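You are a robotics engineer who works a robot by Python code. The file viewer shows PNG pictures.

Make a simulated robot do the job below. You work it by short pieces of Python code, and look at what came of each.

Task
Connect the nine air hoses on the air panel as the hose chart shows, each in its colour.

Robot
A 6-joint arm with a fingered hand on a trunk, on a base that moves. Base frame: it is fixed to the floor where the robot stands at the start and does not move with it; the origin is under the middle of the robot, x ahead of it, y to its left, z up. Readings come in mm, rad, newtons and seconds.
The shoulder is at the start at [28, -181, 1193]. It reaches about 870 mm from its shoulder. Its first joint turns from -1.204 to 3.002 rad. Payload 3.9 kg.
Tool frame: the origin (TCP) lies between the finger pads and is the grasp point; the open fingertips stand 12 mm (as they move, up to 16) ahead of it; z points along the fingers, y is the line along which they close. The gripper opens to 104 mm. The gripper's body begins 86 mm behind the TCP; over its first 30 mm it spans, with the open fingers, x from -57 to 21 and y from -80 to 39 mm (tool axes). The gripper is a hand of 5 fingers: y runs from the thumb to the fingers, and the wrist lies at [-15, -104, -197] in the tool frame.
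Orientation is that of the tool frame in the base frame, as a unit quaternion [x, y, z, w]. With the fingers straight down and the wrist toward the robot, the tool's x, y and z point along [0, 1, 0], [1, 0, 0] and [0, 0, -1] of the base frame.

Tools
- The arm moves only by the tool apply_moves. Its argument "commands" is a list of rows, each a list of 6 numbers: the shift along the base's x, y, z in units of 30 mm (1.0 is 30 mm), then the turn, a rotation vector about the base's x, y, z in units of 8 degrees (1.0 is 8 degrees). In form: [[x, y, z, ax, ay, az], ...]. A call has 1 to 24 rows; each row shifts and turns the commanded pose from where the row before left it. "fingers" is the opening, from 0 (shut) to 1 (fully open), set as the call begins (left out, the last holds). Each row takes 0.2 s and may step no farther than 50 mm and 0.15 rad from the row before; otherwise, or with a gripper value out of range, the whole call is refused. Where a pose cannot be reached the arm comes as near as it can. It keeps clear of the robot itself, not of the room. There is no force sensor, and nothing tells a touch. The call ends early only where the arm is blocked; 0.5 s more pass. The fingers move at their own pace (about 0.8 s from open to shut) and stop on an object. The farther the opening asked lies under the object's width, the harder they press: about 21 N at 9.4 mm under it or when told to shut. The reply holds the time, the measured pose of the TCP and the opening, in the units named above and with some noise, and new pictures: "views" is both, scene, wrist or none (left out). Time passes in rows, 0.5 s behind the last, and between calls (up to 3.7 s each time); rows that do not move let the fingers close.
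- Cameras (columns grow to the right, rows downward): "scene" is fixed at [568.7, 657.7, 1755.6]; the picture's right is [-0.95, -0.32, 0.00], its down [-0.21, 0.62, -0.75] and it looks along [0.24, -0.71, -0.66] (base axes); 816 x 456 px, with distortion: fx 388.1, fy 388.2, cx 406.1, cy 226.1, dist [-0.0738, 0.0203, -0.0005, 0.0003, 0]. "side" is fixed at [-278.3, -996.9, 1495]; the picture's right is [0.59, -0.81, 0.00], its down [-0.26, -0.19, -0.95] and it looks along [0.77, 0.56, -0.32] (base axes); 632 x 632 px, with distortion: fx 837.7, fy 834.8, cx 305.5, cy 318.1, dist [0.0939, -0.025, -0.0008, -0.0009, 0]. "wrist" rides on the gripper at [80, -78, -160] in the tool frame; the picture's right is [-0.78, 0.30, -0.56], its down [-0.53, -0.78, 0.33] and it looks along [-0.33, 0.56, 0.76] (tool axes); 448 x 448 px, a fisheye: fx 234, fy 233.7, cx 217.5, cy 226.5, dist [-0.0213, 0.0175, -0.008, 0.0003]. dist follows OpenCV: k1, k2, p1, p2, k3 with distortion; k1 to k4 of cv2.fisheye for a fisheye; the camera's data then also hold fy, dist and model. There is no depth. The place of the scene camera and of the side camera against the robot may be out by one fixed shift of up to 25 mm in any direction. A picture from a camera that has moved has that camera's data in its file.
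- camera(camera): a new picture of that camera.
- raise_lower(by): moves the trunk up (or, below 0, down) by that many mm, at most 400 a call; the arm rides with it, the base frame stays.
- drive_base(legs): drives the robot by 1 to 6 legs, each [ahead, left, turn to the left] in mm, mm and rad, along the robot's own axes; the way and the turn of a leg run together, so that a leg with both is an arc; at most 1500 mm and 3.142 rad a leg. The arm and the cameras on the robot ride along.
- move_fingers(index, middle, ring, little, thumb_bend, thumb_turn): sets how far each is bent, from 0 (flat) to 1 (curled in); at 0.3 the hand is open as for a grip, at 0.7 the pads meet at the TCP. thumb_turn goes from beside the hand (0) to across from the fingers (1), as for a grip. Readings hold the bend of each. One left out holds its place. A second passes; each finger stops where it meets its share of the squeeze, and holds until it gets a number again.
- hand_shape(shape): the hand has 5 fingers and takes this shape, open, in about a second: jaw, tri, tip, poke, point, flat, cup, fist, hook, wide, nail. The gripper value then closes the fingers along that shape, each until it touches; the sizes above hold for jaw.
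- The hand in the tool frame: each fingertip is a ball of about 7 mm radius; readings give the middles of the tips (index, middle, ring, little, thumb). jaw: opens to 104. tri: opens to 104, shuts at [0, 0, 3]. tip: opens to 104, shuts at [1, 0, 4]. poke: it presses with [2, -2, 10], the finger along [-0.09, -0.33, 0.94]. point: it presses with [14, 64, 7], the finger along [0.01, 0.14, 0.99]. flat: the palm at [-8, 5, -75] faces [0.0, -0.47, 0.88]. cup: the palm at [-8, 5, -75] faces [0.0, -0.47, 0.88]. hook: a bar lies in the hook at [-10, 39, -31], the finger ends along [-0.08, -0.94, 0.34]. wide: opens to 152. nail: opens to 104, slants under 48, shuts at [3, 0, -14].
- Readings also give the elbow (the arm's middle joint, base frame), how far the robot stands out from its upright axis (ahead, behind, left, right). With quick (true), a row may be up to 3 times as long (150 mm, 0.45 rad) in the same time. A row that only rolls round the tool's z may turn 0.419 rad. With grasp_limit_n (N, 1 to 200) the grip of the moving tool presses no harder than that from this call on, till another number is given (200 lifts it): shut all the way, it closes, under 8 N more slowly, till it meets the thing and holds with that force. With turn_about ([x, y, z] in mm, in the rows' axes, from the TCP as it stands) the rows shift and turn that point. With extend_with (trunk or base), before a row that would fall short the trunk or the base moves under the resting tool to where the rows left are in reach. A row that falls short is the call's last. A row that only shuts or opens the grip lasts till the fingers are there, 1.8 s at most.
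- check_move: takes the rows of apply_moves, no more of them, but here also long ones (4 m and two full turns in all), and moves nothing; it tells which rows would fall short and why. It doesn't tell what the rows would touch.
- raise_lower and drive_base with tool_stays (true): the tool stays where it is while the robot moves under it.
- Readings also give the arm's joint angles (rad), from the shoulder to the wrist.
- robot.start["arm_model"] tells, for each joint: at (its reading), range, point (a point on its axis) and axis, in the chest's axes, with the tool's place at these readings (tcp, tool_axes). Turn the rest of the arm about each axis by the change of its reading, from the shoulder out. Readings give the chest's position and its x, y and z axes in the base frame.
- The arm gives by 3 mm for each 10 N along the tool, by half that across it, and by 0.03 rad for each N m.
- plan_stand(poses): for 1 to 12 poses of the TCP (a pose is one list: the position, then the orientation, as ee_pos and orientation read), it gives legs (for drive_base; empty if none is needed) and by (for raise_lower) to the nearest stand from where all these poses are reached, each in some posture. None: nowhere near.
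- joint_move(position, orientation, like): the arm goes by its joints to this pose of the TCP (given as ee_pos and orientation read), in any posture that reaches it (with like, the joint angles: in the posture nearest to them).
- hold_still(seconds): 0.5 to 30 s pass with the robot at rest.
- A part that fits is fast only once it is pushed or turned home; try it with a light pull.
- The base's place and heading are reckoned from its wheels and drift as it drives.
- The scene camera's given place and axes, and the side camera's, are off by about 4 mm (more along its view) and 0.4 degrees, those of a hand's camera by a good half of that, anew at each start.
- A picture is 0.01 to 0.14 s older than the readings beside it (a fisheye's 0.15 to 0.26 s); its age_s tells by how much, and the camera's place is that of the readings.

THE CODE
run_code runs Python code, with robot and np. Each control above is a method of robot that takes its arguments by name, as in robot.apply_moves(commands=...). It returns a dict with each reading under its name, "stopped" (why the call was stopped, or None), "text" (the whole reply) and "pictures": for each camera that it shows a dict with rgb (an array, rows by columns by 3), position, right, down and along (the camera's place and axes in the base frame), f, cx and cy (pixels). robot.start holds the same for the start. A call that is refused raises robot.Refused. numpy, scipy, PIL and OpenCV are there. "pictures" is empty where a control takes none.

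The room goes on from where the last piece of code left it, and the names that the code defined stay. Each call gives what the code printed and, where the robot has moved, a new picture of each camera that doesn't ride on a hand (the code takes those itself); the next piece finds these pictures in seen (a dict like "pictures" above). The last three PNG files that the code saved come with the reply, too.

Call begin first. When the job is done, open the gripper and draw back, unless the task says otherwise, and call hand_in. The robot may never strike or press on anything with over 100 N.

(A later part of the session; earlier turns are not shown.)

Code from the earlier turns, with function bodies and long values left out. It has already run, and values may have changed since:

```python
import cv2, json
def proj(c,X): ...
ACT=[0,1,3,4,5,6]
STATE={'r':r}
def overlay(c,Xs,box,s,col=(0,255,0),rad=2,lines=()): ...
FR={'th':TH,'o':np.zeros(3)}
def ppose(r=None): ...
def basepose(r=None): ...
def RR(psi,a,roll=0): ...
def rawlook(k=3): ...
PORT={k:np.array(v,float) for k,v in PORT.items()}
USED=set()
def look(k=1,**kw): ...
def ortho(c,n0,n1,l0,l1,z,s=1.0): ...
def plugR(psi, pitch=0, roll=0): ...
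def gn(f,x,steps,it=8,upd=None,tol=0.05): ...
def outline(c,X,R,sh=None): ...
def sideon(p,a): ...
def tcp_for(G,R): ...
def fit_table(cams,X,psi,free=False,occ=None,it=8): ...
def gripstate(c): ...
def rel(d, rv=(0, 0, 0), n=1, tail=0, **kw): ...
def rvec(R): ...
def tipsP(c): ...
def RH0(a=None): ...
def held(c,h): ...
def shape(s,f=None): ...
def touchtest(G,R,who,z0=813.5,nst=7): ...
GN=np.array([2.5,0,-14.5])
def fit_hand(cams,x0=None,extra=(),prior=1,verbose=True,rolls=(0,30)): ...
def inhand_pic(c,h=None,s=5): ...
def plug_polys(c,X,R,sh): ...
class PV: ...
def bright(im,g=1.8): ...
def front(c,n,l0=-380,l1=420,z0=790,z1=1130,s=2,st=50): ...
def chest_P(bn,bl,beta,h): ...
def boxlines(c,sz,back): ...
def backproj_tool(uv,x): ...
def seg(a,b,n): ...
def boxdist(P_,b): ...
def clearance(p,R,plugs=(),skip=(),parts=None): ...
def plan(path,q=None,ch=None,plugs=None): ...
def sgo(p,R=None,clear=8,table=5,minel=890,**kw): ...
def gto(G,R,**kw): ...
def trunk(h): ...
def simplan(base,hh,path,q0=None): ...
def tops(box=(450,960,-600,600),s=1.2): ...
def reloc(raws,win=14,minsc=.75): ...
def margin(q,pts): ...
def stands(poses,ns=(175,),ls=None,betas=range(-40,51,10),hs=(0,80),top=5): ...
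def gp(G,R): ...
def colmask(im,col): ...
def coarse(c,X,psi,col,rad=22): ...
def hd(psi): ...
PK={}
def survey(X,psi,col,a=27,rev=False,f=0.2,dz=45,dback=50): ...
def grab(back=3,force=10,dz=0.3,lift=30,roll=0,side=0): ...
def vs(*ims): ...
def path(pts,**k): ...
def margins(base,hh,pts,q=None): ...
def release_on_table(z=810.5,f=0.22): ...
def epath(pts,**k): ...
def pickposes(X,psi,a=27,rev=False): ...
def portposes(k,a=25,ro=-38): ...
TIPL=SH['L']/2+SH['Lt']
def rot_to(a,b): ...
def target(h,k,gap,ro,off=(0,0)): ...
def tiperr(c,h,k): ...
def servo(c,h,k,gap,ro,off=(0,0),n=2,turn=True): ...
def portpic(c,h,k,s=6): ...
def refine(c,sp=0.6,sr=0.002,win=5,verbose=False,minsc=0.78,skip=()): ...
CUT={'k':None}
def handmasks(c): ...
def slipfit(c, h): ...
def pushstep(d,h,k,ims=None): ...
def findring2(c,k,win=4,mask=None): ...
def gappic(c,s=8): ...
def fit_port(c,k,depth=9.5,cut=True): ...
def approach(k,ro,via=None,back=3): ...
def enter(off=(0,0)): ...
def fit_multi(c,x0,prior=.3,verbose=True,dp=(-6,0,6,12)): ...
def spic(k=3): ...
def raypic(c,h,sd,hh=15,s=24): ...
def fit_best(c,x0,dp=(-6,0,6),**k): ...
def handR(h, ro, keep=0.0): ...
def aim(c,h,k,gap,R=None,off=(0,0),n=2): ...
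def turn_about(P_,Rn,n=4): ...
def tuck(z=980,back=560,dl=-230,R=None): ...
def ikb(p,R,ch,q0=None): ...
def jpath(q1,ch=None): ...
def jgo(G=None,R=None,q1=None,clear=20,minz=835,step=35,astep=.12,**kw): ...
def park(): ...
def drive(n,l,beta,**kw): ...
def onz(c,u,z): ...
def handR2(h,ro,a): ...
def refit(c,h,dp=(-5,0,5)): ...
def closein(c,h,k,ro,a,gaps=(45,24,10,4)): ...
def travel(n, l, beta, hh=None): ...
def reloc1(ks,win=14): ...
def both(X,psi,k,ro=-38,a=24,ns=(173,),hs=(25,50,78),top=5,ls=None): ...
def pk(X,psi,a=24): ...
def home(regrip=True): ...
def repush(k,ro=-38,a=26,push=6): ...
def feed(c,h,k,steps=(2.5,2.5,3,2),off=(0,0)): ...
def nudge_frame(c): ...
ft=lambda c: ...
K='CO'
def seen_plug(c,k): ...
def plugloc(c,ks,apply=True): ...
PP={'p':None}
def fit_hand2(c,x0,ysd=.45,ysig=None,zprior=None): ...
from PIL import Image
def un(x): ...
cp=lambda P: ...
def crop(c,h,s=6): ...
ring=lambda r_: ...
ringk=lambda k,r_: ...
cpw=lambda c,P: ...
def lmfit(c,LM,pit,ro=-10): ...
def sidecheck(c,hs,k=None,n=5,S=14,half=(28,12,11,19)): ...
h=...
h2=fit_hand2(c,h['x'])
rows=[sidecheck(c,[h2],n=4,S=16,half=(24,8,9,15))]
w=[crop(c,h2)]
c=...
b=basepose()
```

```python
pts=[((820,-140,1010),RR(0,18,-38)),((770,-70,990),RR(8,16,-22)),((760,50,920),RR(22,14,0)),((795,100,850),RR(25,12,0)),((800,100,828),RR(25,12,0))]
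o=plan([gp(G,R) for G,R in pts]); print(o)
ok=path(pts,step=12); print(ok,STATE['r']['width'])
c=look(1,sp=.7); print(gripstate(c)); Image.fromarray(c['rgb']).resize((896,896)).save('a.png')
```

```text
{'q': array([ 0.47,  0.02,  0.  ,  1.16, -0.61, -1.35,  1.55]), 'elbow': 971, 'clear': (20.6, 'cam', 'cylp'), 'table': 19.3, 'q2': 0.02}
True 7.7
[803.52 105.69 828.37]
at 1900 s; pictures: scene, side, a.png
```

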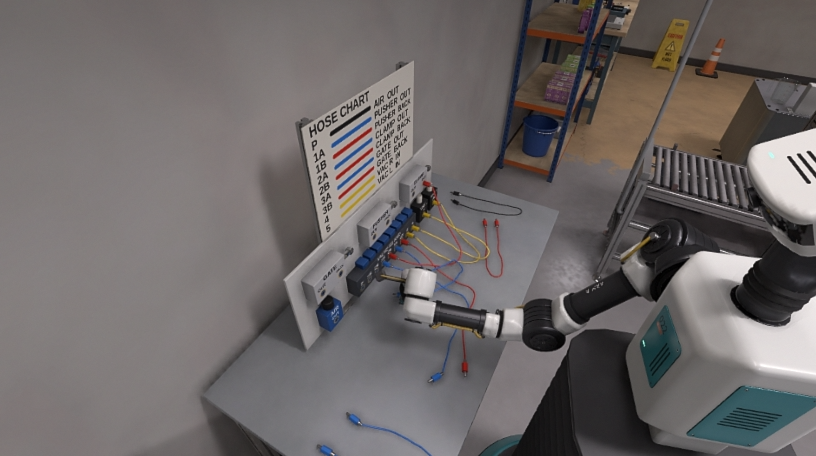

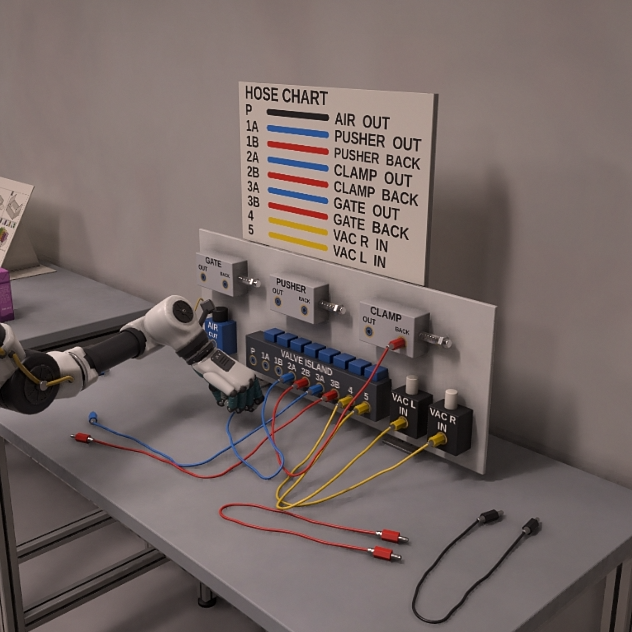

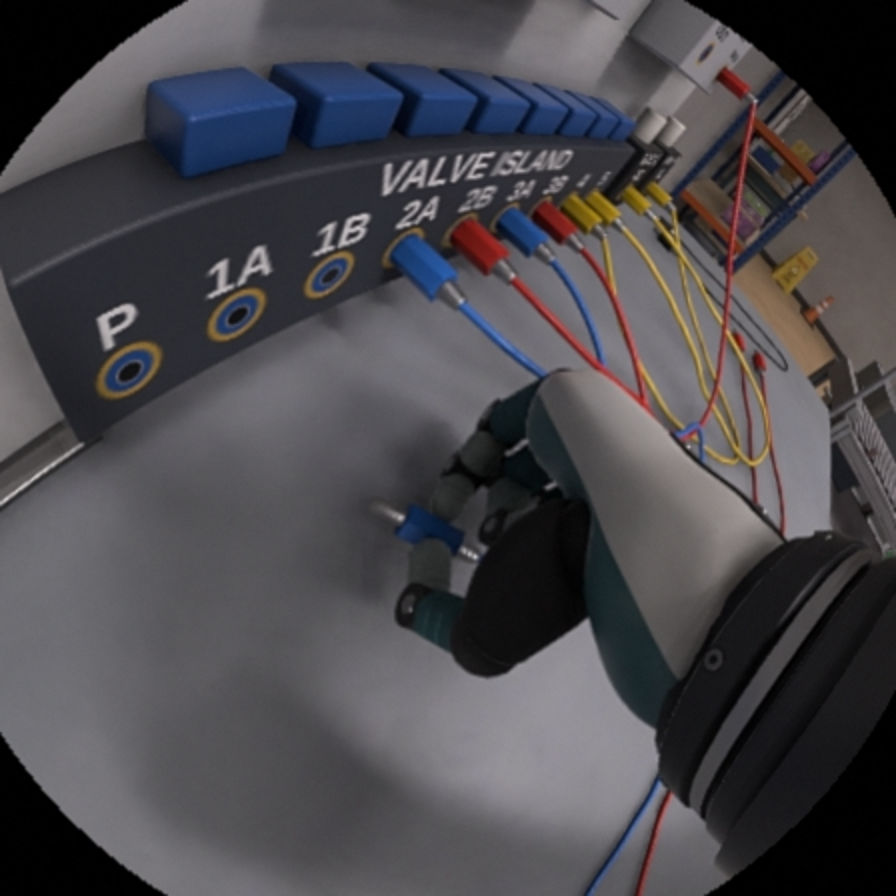

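```python
FR['o'][2]=0
release_on_table(812); reloc([rawlook(1)])
TILT=24.; im=survey((803,105),25,'blue',a=24); Image.fromarray(im).save('a.png')
```

```text
reloc [1.48 0.52] -0.23 [6] maxres 0.18
reloc [ 0.06 -0.23] 0.07 [5] maxres 0.15
plug [805.86 105.73 806.9 ] 28.1 score 0.99 rms [3.4] | free [806.27 105.54 806.06] 28.8 [ 1.77 -4.28] rings 4
at 1908 s; pictures: scene, side, a.png
```

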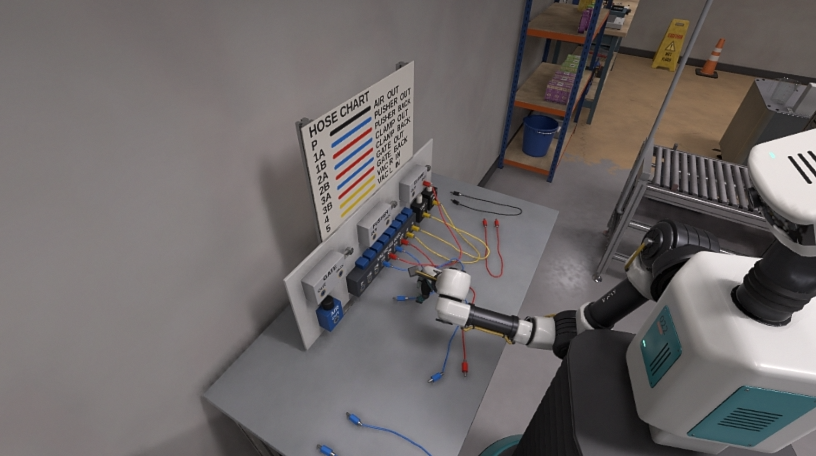

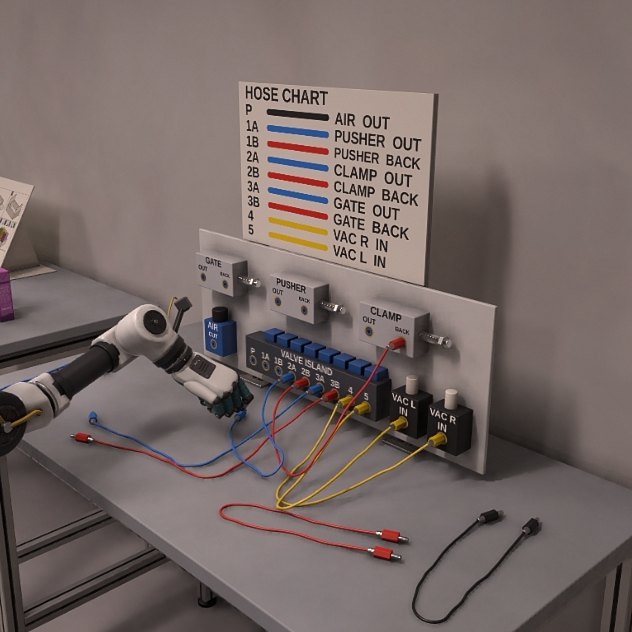

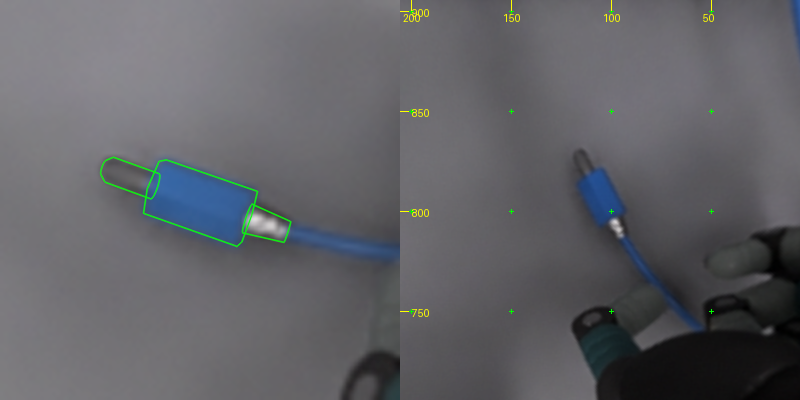

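```python
im=grab(back=3,force=10,dz=0.0); h=refit(PK['c2'],dict(x=[3,0,-1,0,0,0])); Image.fromarray(np.hstack([im,cv2.resize(crop(PK['c2'],h),None,fx=im.shape[0]/420,fy=im.shape[0]/420)[:im.shape[0]]])).save('a.png')
```

```text
tips before [[ -2.96 -20.49   1.21]
 [ -2.71  15.51   1.64]] after [ -2.76 -14.89   0.62  -3.55  10.52   3.32] w 11.2
width 10.4
fit [ 2.8 -0.  -3.7  4.9  1.6 -4.3] [3.6, 3.61, 3.64] tip spread [0.  0.2 0.2]
at 1916 s; pictures: scene, side, a.png
```

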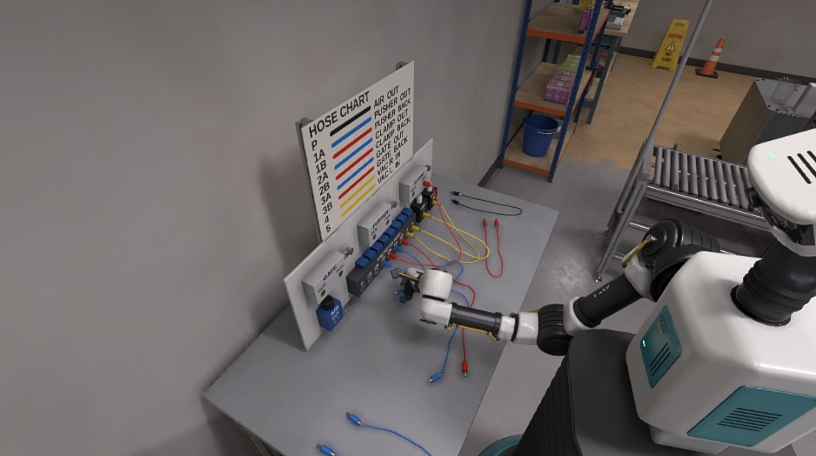

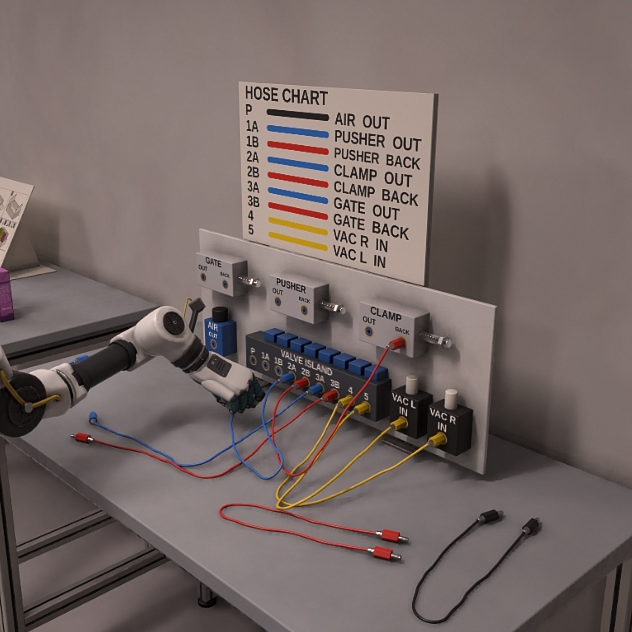

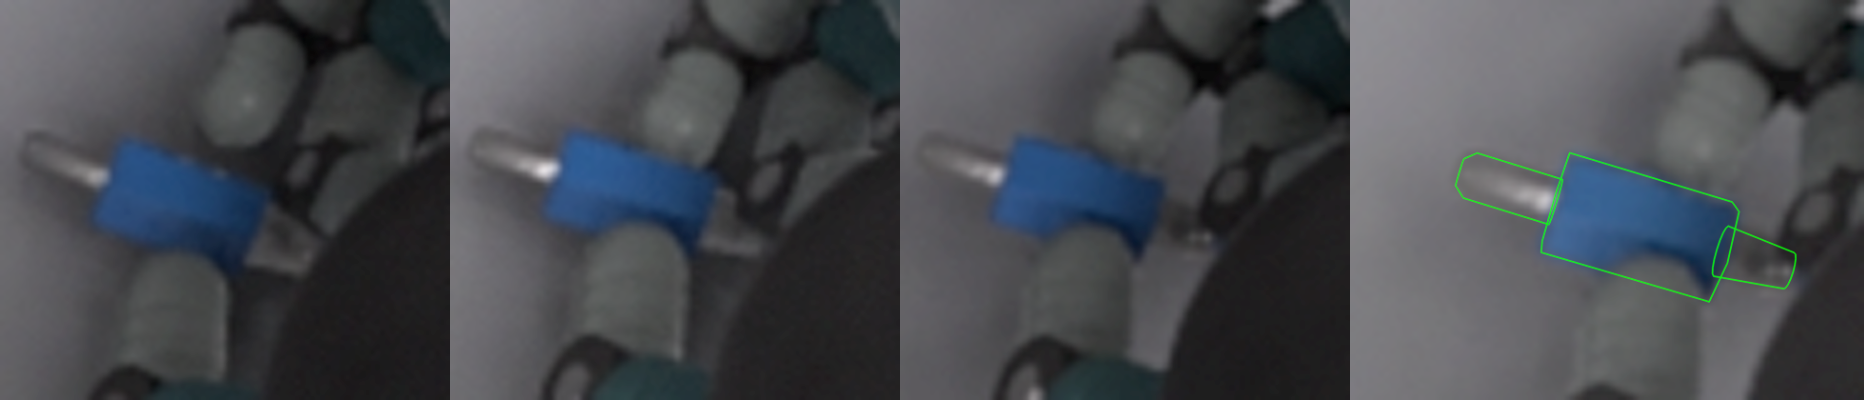

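```python
b=basepose()
for ro in (-10,-18,-25,-32):
    R=handR2(h,ro,25); pe=PORT[K]-[12,0,0]-R@h['X']
    print(ro,margins(b,78,[((800,-133,1022),RR(0,26,ro)),(pe+R@GN,R)]),margins(b,40,[((800,-133,1022),RR(0,26,ro)),(pe+R@GN,R)]),clearance(pe,R,USED)[:2])
    cam=pe+R@np.array([80,-78,-160]); X=pe+R@h['X']; d=(X-cam); print('   bg',(X+d*(800-X[2])/d[2]).round())
```

```text
-10 ['1.6[0.5, 0.5, 1.5, -0.4, -1.7, 1.7]', '2.1[0.8, 0.4, 1.0, -0.6, -1.5, 1.8]'] ['1.2[0.5, 0.5, 1.6, -0.4, -1.7, 1.7]', '2.2[0.8, 0.4, 1.1, -0.6, -1.5, 1.7]'] [(5.6, 'thumb', 'cylc'), (8.8, 'index', 'cylc')]
   bg [ 867. -280.  800.]
-18 ['1.9[0.5, 0.5, 1.5, -0.6, -1.6, 1.7]', '1.9[0.8, 0.4, 0.9, -0.7, -1.4, 1.8]'] ['1.5[0.5, 0.5, 1.5, -0.6, -1.7, 1.6]', '2.2[0.8, 0.4, 1.0, -0.7, -1.5, 1.7]'] [(5.6, 'thumb', 'cylc'), (8.8, 'index', 'cylc')]
   bg [ 865. -329.  800.]
-25 ['2.2[0.4, 0.4, 1.4, -0.7, -1.5, 1.7]', '1.8[0.8, 0.4, 0.9, -0.9, -1.4, 1.9]'] ['1.9[0.5, 0.5, 1.5, -0.7, -1.6, 1.6]', '2.1[0.8, 0.4, 1.0, -0.9, -1.4, 1.8]'] [(5.6, 'thumb', 'cylc'), (8.8, 'index', 'cylc')]
   bg [ 862. -383.  800.]
-32 ['2.2[0.4, 0.4, 1.4, -0.9, -1.5, 1.7]', '1.6[0.8, 0.3, 0.8, -1.0, -1.3, 1.9]'] ['2.2[0.5, 0.4, 1.5, -0.8, -1.5, 1.6]', '2.0[0.8, 0.4, 0.9, -1.0, -1.4, 1.8]'] [(5.6, 'thumb', 'cylc'), (8.8, 'index', 'cylc')]
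   bg [ 859. -456.  800.]
at 1916 s; pictures: none, as the robot has not moved
```

```python
RO=-15
pts=[((780,80,900),RR(22,24,0)),((770,-20,990),RR(10,26,-8)),((800,-133,1022),RR(0,26,RO))]
print(plan([gp(G,R) for G,R in pts])); print(path(pts,step=12))
reloc1(['CO']); c=look(2); h=refit(c,h); print(*tiperr(c,h,K),c['width'],len(c['ob']))
Image.fromarray(crop(c,h,8)).save('a.png'); Image.fromarray(c['rgb']).resize((896,896)).save('b.png')
```

```text
{'q': array([ 0.46,  0.49,  0.  ,  1.47, -0.5 , -1.61,  1.7 ]), 'elbow': 965, 'clear': (35.6, 'index', 'fer2A'), 'table': 49.4, 'q2': 0.05}
True
CO False (array([114.59, 229.63]), 0.8411829471588135, array([ 895.  , -132.95, 1016.09])) [114.97 230.53]
shift [-0.88  0.76] [-0. -0.]
fit [ 3.5 -0.  -3.1  2.   6.2 -8.9] [6.55, 6.55, 6.64] tip spread [0.  0.1 2.7]
[-65.83   2.4    9.4 ] [3.79 7.45] 11.7 1
at 1926 s; pictures: scene, side, a.png, b.png
```

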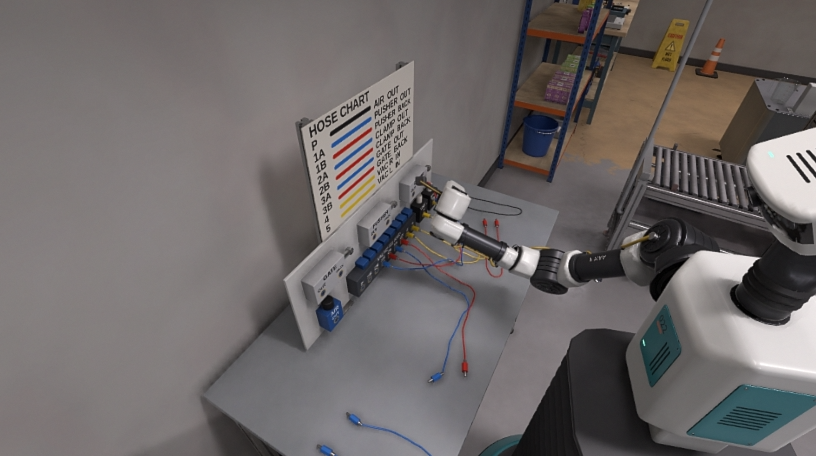

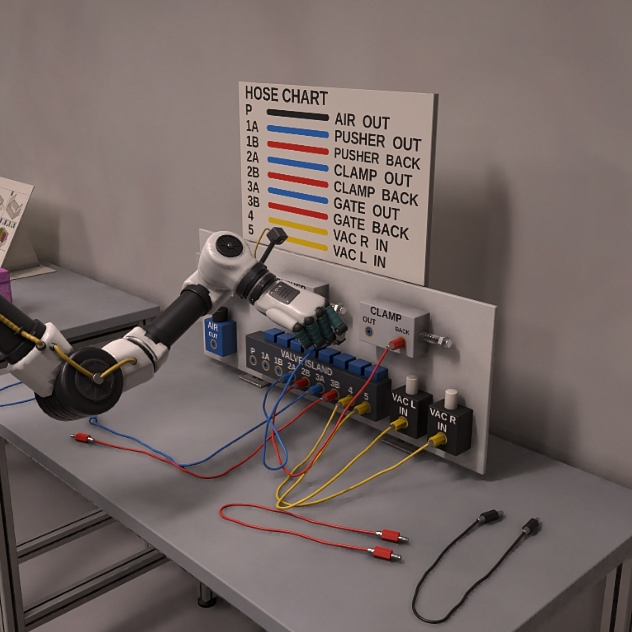

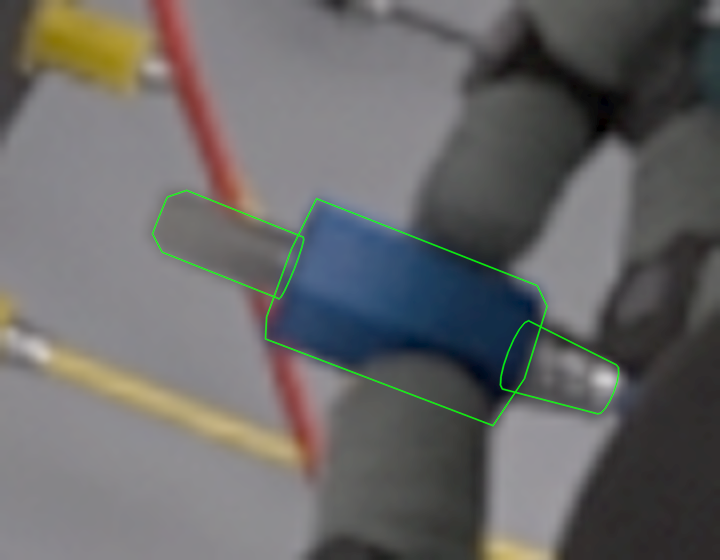

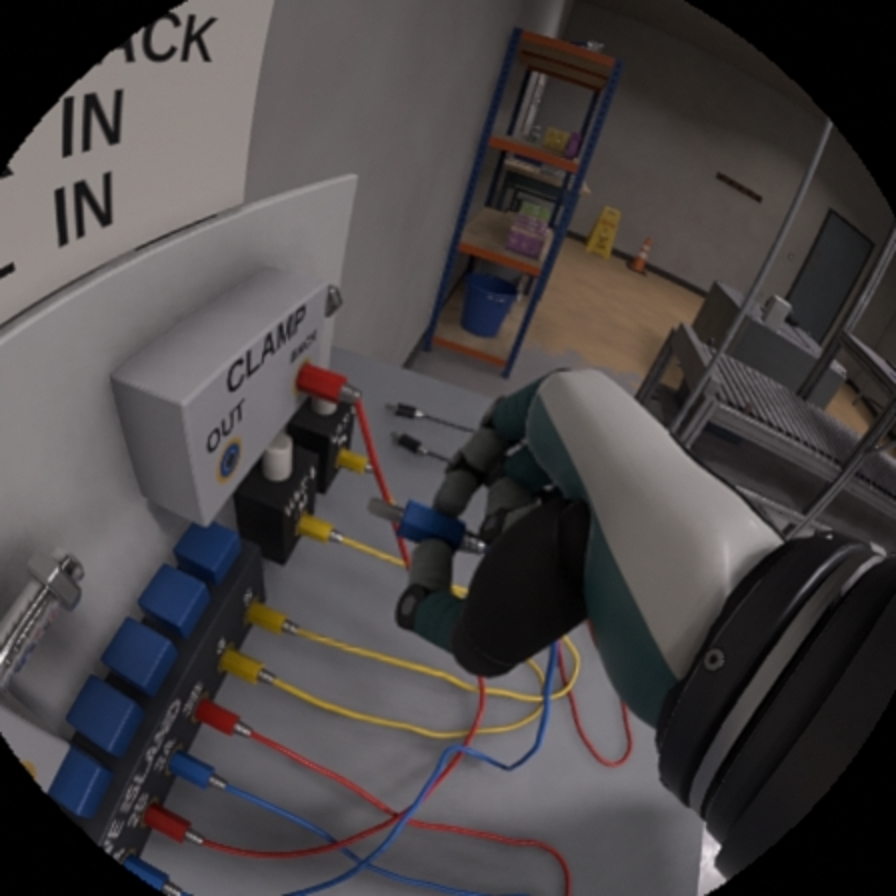

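```python
ims=[]; hs_=[]
for d in ([-20,0,10],[0,0,14],[-12,10,0],[40,0,0]):
    rel(d,n=3); c=look(3); hh=refit(c,h,(-6,0,6)); hs_.append(hh); ims.append(crop(c,hh,6)); print(c['width'])
Image.fromarray(np.vstack([np.hstack(ims[:2]),np.hstack(ims[2:])])).save('a.png')
```

```text
fit [ 3.5 -0.  -3.   2.2  7.  -9.6] [5.52, 5.56, 5.58] tip spread [0.  3.3 0. ]
11.699999999999998
fit [ 3.3  0.  -3.1 -2.2 -1.8 -9.4] [5.68, 5.83, 5.83] tip spread [0.  4.1 4.3]
11.699999999999998
fit [ 3.4 -0.  -4.9  2.4 13.4 -6.5] [5.37, 5.6, 5.61] tip spread [0.  0.7 0.5]
9.7
fit [ 3.8  0.1 -3.2  0.6 12.2 -4.9] [6.18, 6.23, 6.38] tip spread [0.  0.1 0.5]
9.5
at 1936 s; pictures: scene, side, a.png
```

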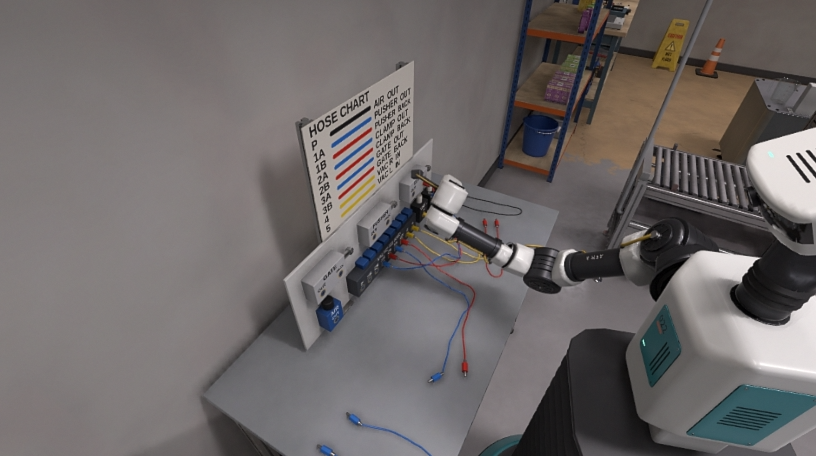

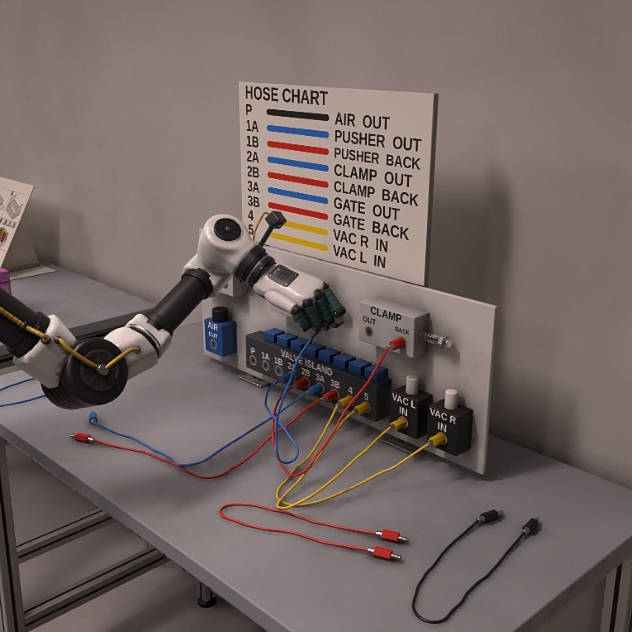

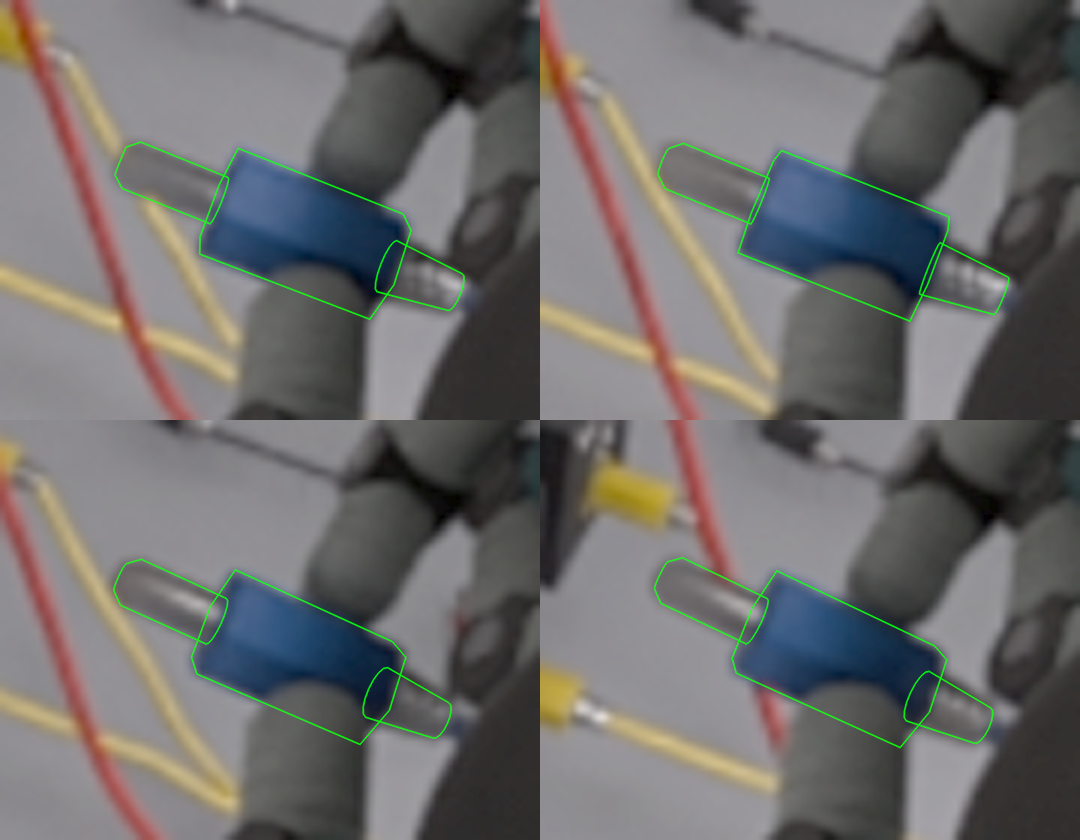

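```python
h=hs_[-1]; R=handR2(h,-22,23); print((R@h['R'][:,0]).round(3), clearance(PORT[K]-[12,0,0]-R@h['X'],R,USED)[:3])
aim(c,h,K,22,R,n=5); c=look(3); h=refit(c,h,(-5,0,5)); print(*tiperr(c,h,K),c['width'],len(c['ob']),c['tp']-c['rp']); nudge_frame(c)
Image.fromarray(sidecheck(c,[h],n=4,S=14,half=(34,10,9,21))).save('a.png'); Image.fromarray(crop(c,h,8)).save('b.png')
```

```text
[0.98 0.07 0.18] [(7.1, 'thumb', 'cylc'), (8.4, 'index', 'cylc'), (28.7, 'curled', 'cylc')]
fit [ 4.1 -0.  -2.9  1.  13.4 -8. ] [9.89, 9.98, 9.99] tip spread [0.  0.6 0.1]
[-20.43   1.8   -0.86] [ 5.34 11.59] 9.4 1 [ 0.76 -0.24  0.49]
at 1940 s; pictures: scene, side, a.png, b.png
```

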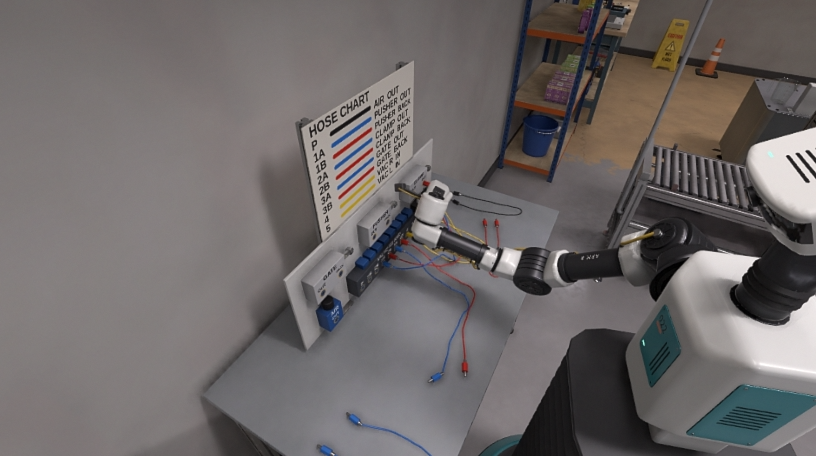

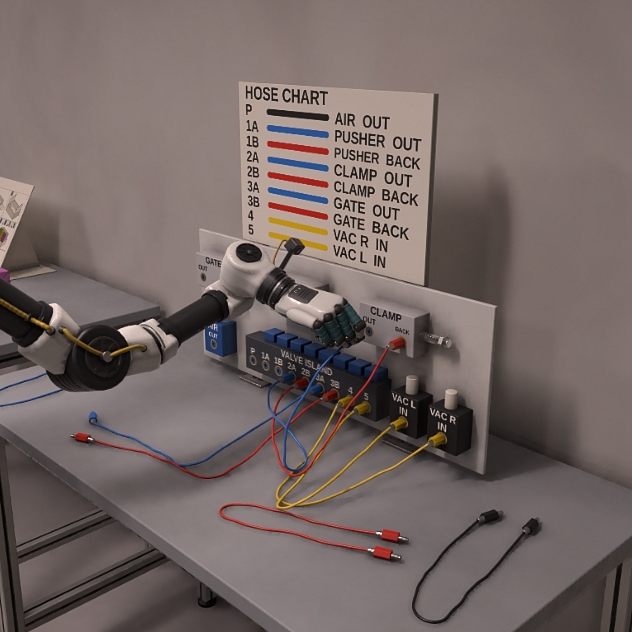

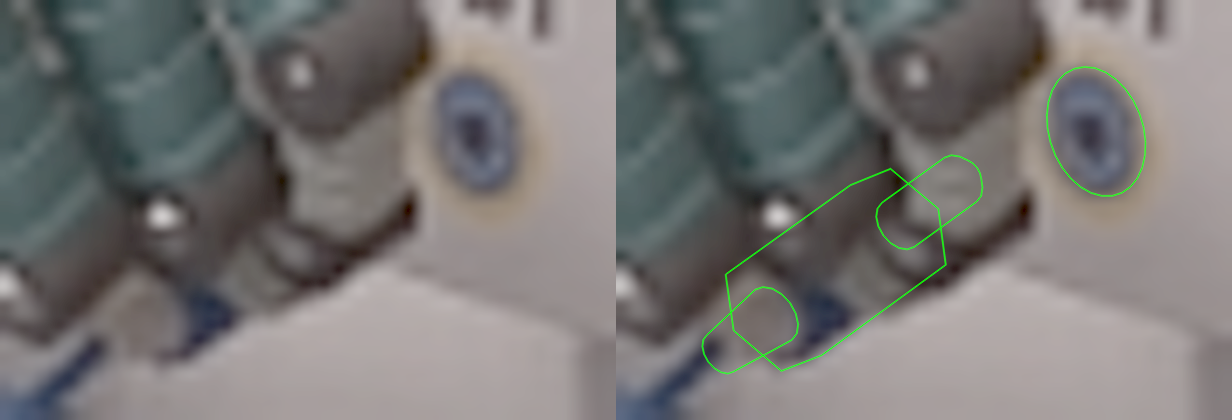

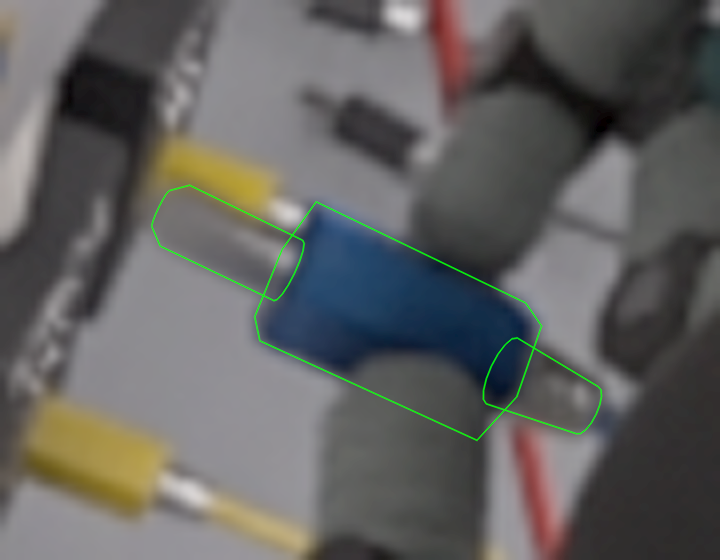

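```python
def trim(c,h,k,gap,off=(0,0),n=4,tol=.45):
    for i in range(n):
        e=tiperr(c,h,k)[0]-[-gap,off[0],off[1]]
        if np.abs(e[1:]).max()<tol and abs(e[0])<1: break
        rel(-e*[.9,.7,.7],n=2); c=look(2); print('  trim',tiperr(c,h,k)[0],len(c['ob']),c['width'])
    return c
R=handR2(h,-22,22); aim(c,h,K,8,R,n=3); c=look(3); hh=refit(c,h,(0,)); print(*tiperr(c,h,K),*tiperr(c,hh,K),len(c['ob']),c['tp']-c['rp']); nudge_frame(c)
c=look(1); c=trim(c,h,K,2.0)
Image.fromarray(portpic(c,h,K,8)).save('a.png')
```

```text
fit [ 3.9  0.  -3.3 -1.4 11.1 -9.5] [10.79] tip spread [0.]
[-7.69 -0.62 -0.81] [ 4.19 10.29] [-7.67 -2.11 -1.77] [1.1  8.98] 0 [0. 0. 0.]
  trim [-3.26 -0.13 -0.42] 0 9.4
  trim [-1.48 -0.32 -0.7 ] 0 9.4
  trim [-1.47 -0.37 -0.73] 0 9.4
  trim [-2.81  0.12  1.06] 0 9.4
at 1950 s; pictures: scene, side, a.png
```

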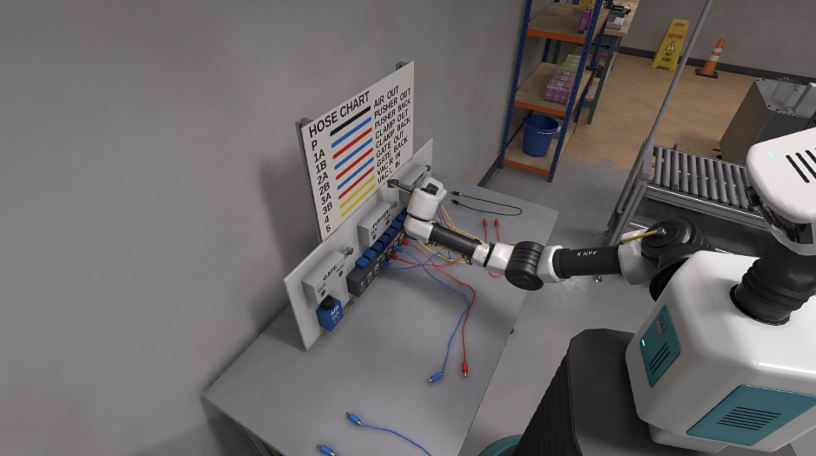

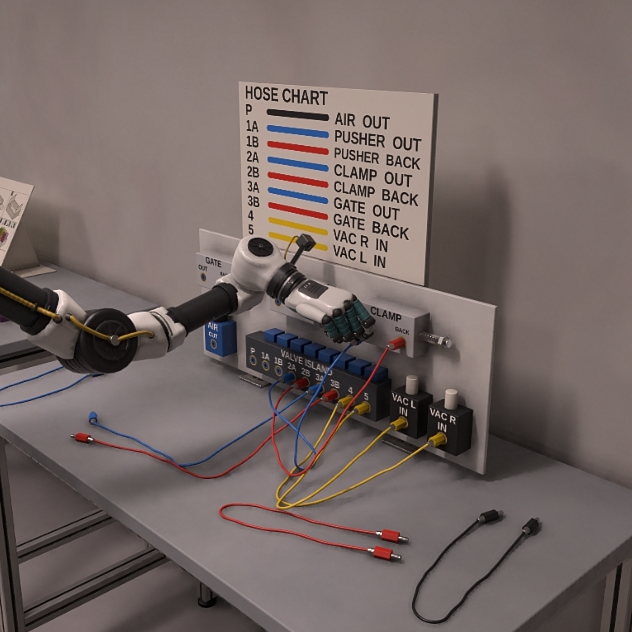

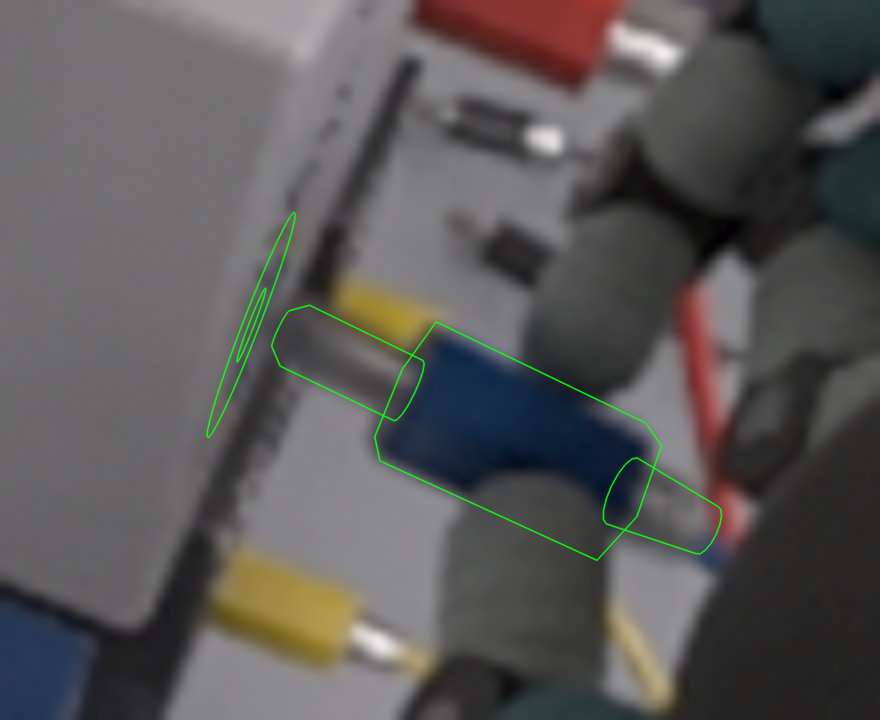

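```python
ims=[crop(c,h)]
for d in ([3.5,0,-.4],[2,0,0]):
    e0=tiperr(c,h,K)[0]; rel(d,n=2); c=look(2); e=tiperr(c,h,K)[0]; CUT['k']=K; hs=slipfit(c,h); CUT['k']=None; print(e,c['width'],'slip',(hs['x']-h['x']).round(1),tiperr(c,hs,K)); ims.append(crop(c,h))
Image.fromarray(np.hstack(ims)).save('a.png')
```

```text
[-0.05 -0.03  1.39] 8.9 slip [ 0.2  0.6 -0.4 -4.5  1.4  3.6] (array([-0.05, -1.23,  2.03]), array([ 0.65, 13.33]))
[2.23 1.63 0.87] 8.05 slip [-0.1  0.3 -0.3 -1.2  1.9  5. ] (array([1.94, 1.63, 1.43]), array([ 3.95, 12.53]))
at 1954 s; pictures: scene, side, a.png
```

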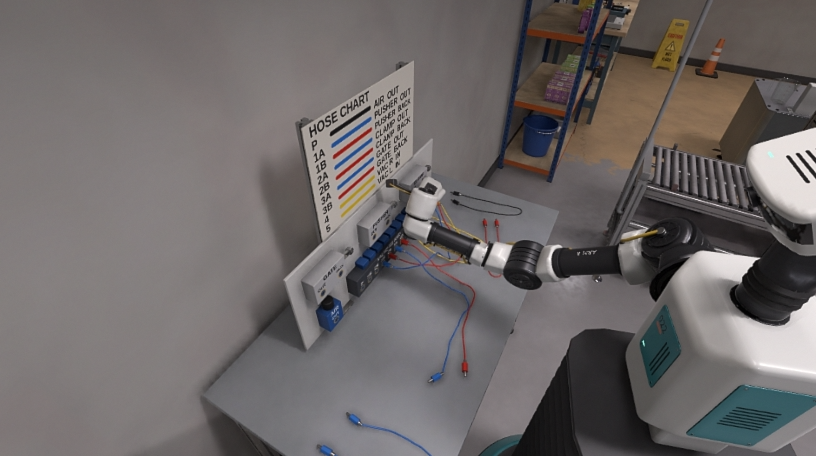

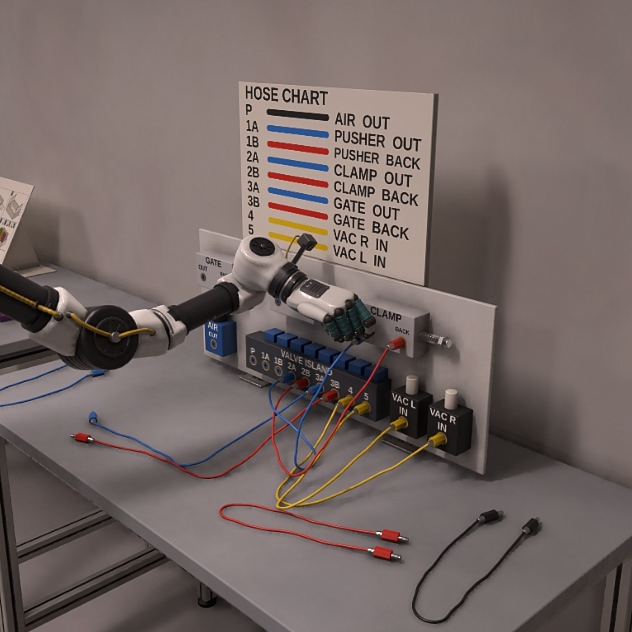

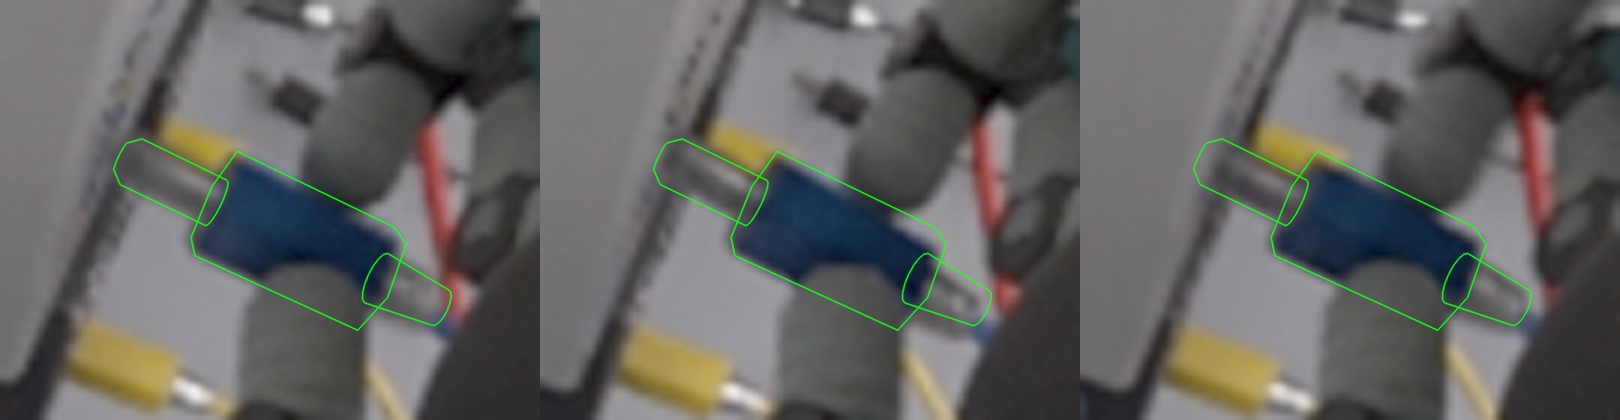

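```python
ims=[]
for d in ([1.5,0,2.0],[2.0,0,1.5],[2.5,0,.5]):
    rel(d,n=2); c=look(2); e=tiperr(c,h,K)[0]; CUT['k']=K; hs=slipfit(c,h); CUT['k']=None; h['xs']=hs['x']; print(e,c['width'],'slip',(hs['x']-h['x']).round(1),tiperr(c,hs,K),'body',held(c,hs)[0]-PORT[K]); ims.append(crop(c,h))
    if (hs['x']-h['x'])[0]<-1.5 or c['width']<6.5: print('blocked'); break
Image.fromarray(np.hstack(ims)).save('a.png')
```

```text
[2.92 0.96 1.94] 8.0 slip [-0.5  0.6 -0.5 -1.3 -2.   5. ] (array([2.53, 0.49, 0.67]), array([2.38, 8.85])) body [-22.84  -0.56  -3.29]
[4.45 0.35 4.17] 8.0 slip [-1.6  0.7 -0.5  2.5 -4.6  7.3] (array([3.09, 1.1 , 1.22]), array([4.82, 4.96])) body [-22.43  -1.05  -1.01]
blocked
at 1958 s; pictures: scene, side, a.png
```

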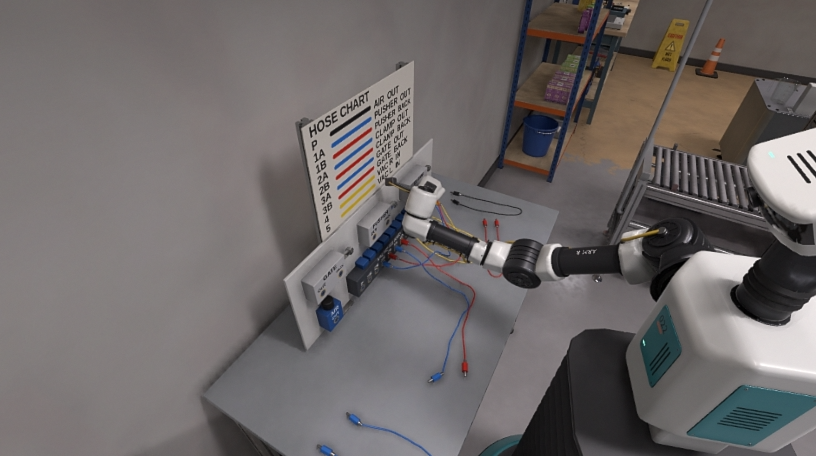

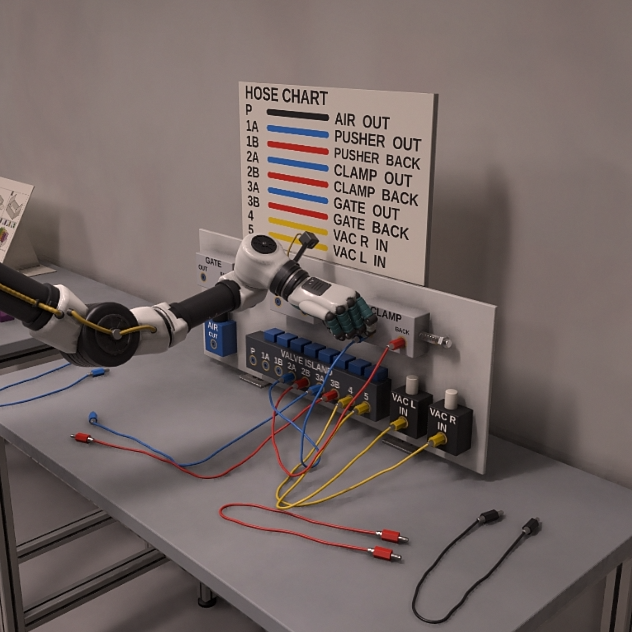

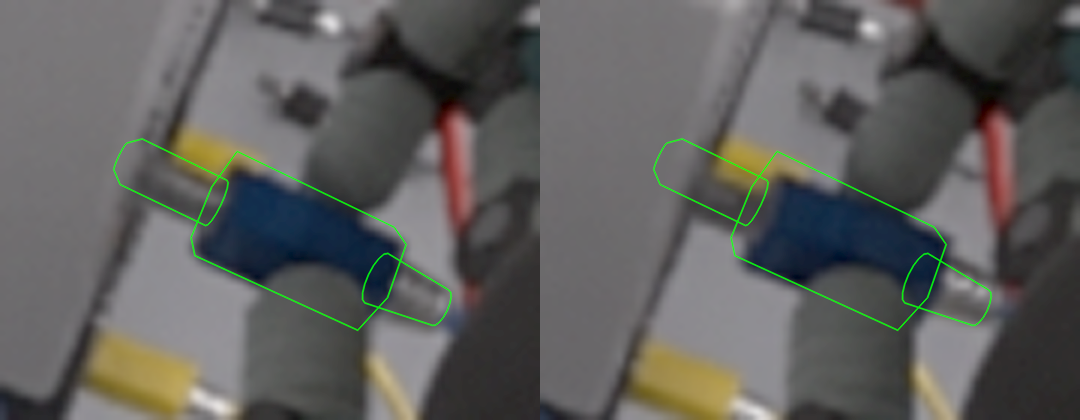

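```python
c=look(4); CUT['k']=K; hs=slipfit(c,h); CUT['k']=None; print(tiperr(c,hs,K),hs['x'])
ideal=outline(c,PORT[K]+[3-TIPL,0,0],plugR(0,0,20))
Image.fromarray(np.vstack([bright(overlay(c,[],(165,230,255,290),10,lines=L_),1.8) for L_ in (outline(c,*held(c,hs)),[ring(11.6),ring(3.8)]+ideal)])).save('b.png')
cs=spic(4); cs['cx']+=.44; u=proj(cs,[PORT[K]])[0].round().astype(int); box=(u[0]-30,u[1]-9,u[0]+10,u[1]+21)
Image.fromarray(np.hstack([bright(overlay(cs,[],box,14,lines=L_),2.0) for L_ in ([],outline(cs,PORT[K]+[3-TIPL,0,0],plugR(0,0,20)),outline(cs,*held(c,hs)))])).save('a.png')
```

```text
(array([3.01, 0.92, 1.16]), array([4.37, 5.13])) [ 2.29  0.57 -3.48  2.98  8.8  -0.78]
at 1961 s; pictures: scene, side, b.png, a.png
```

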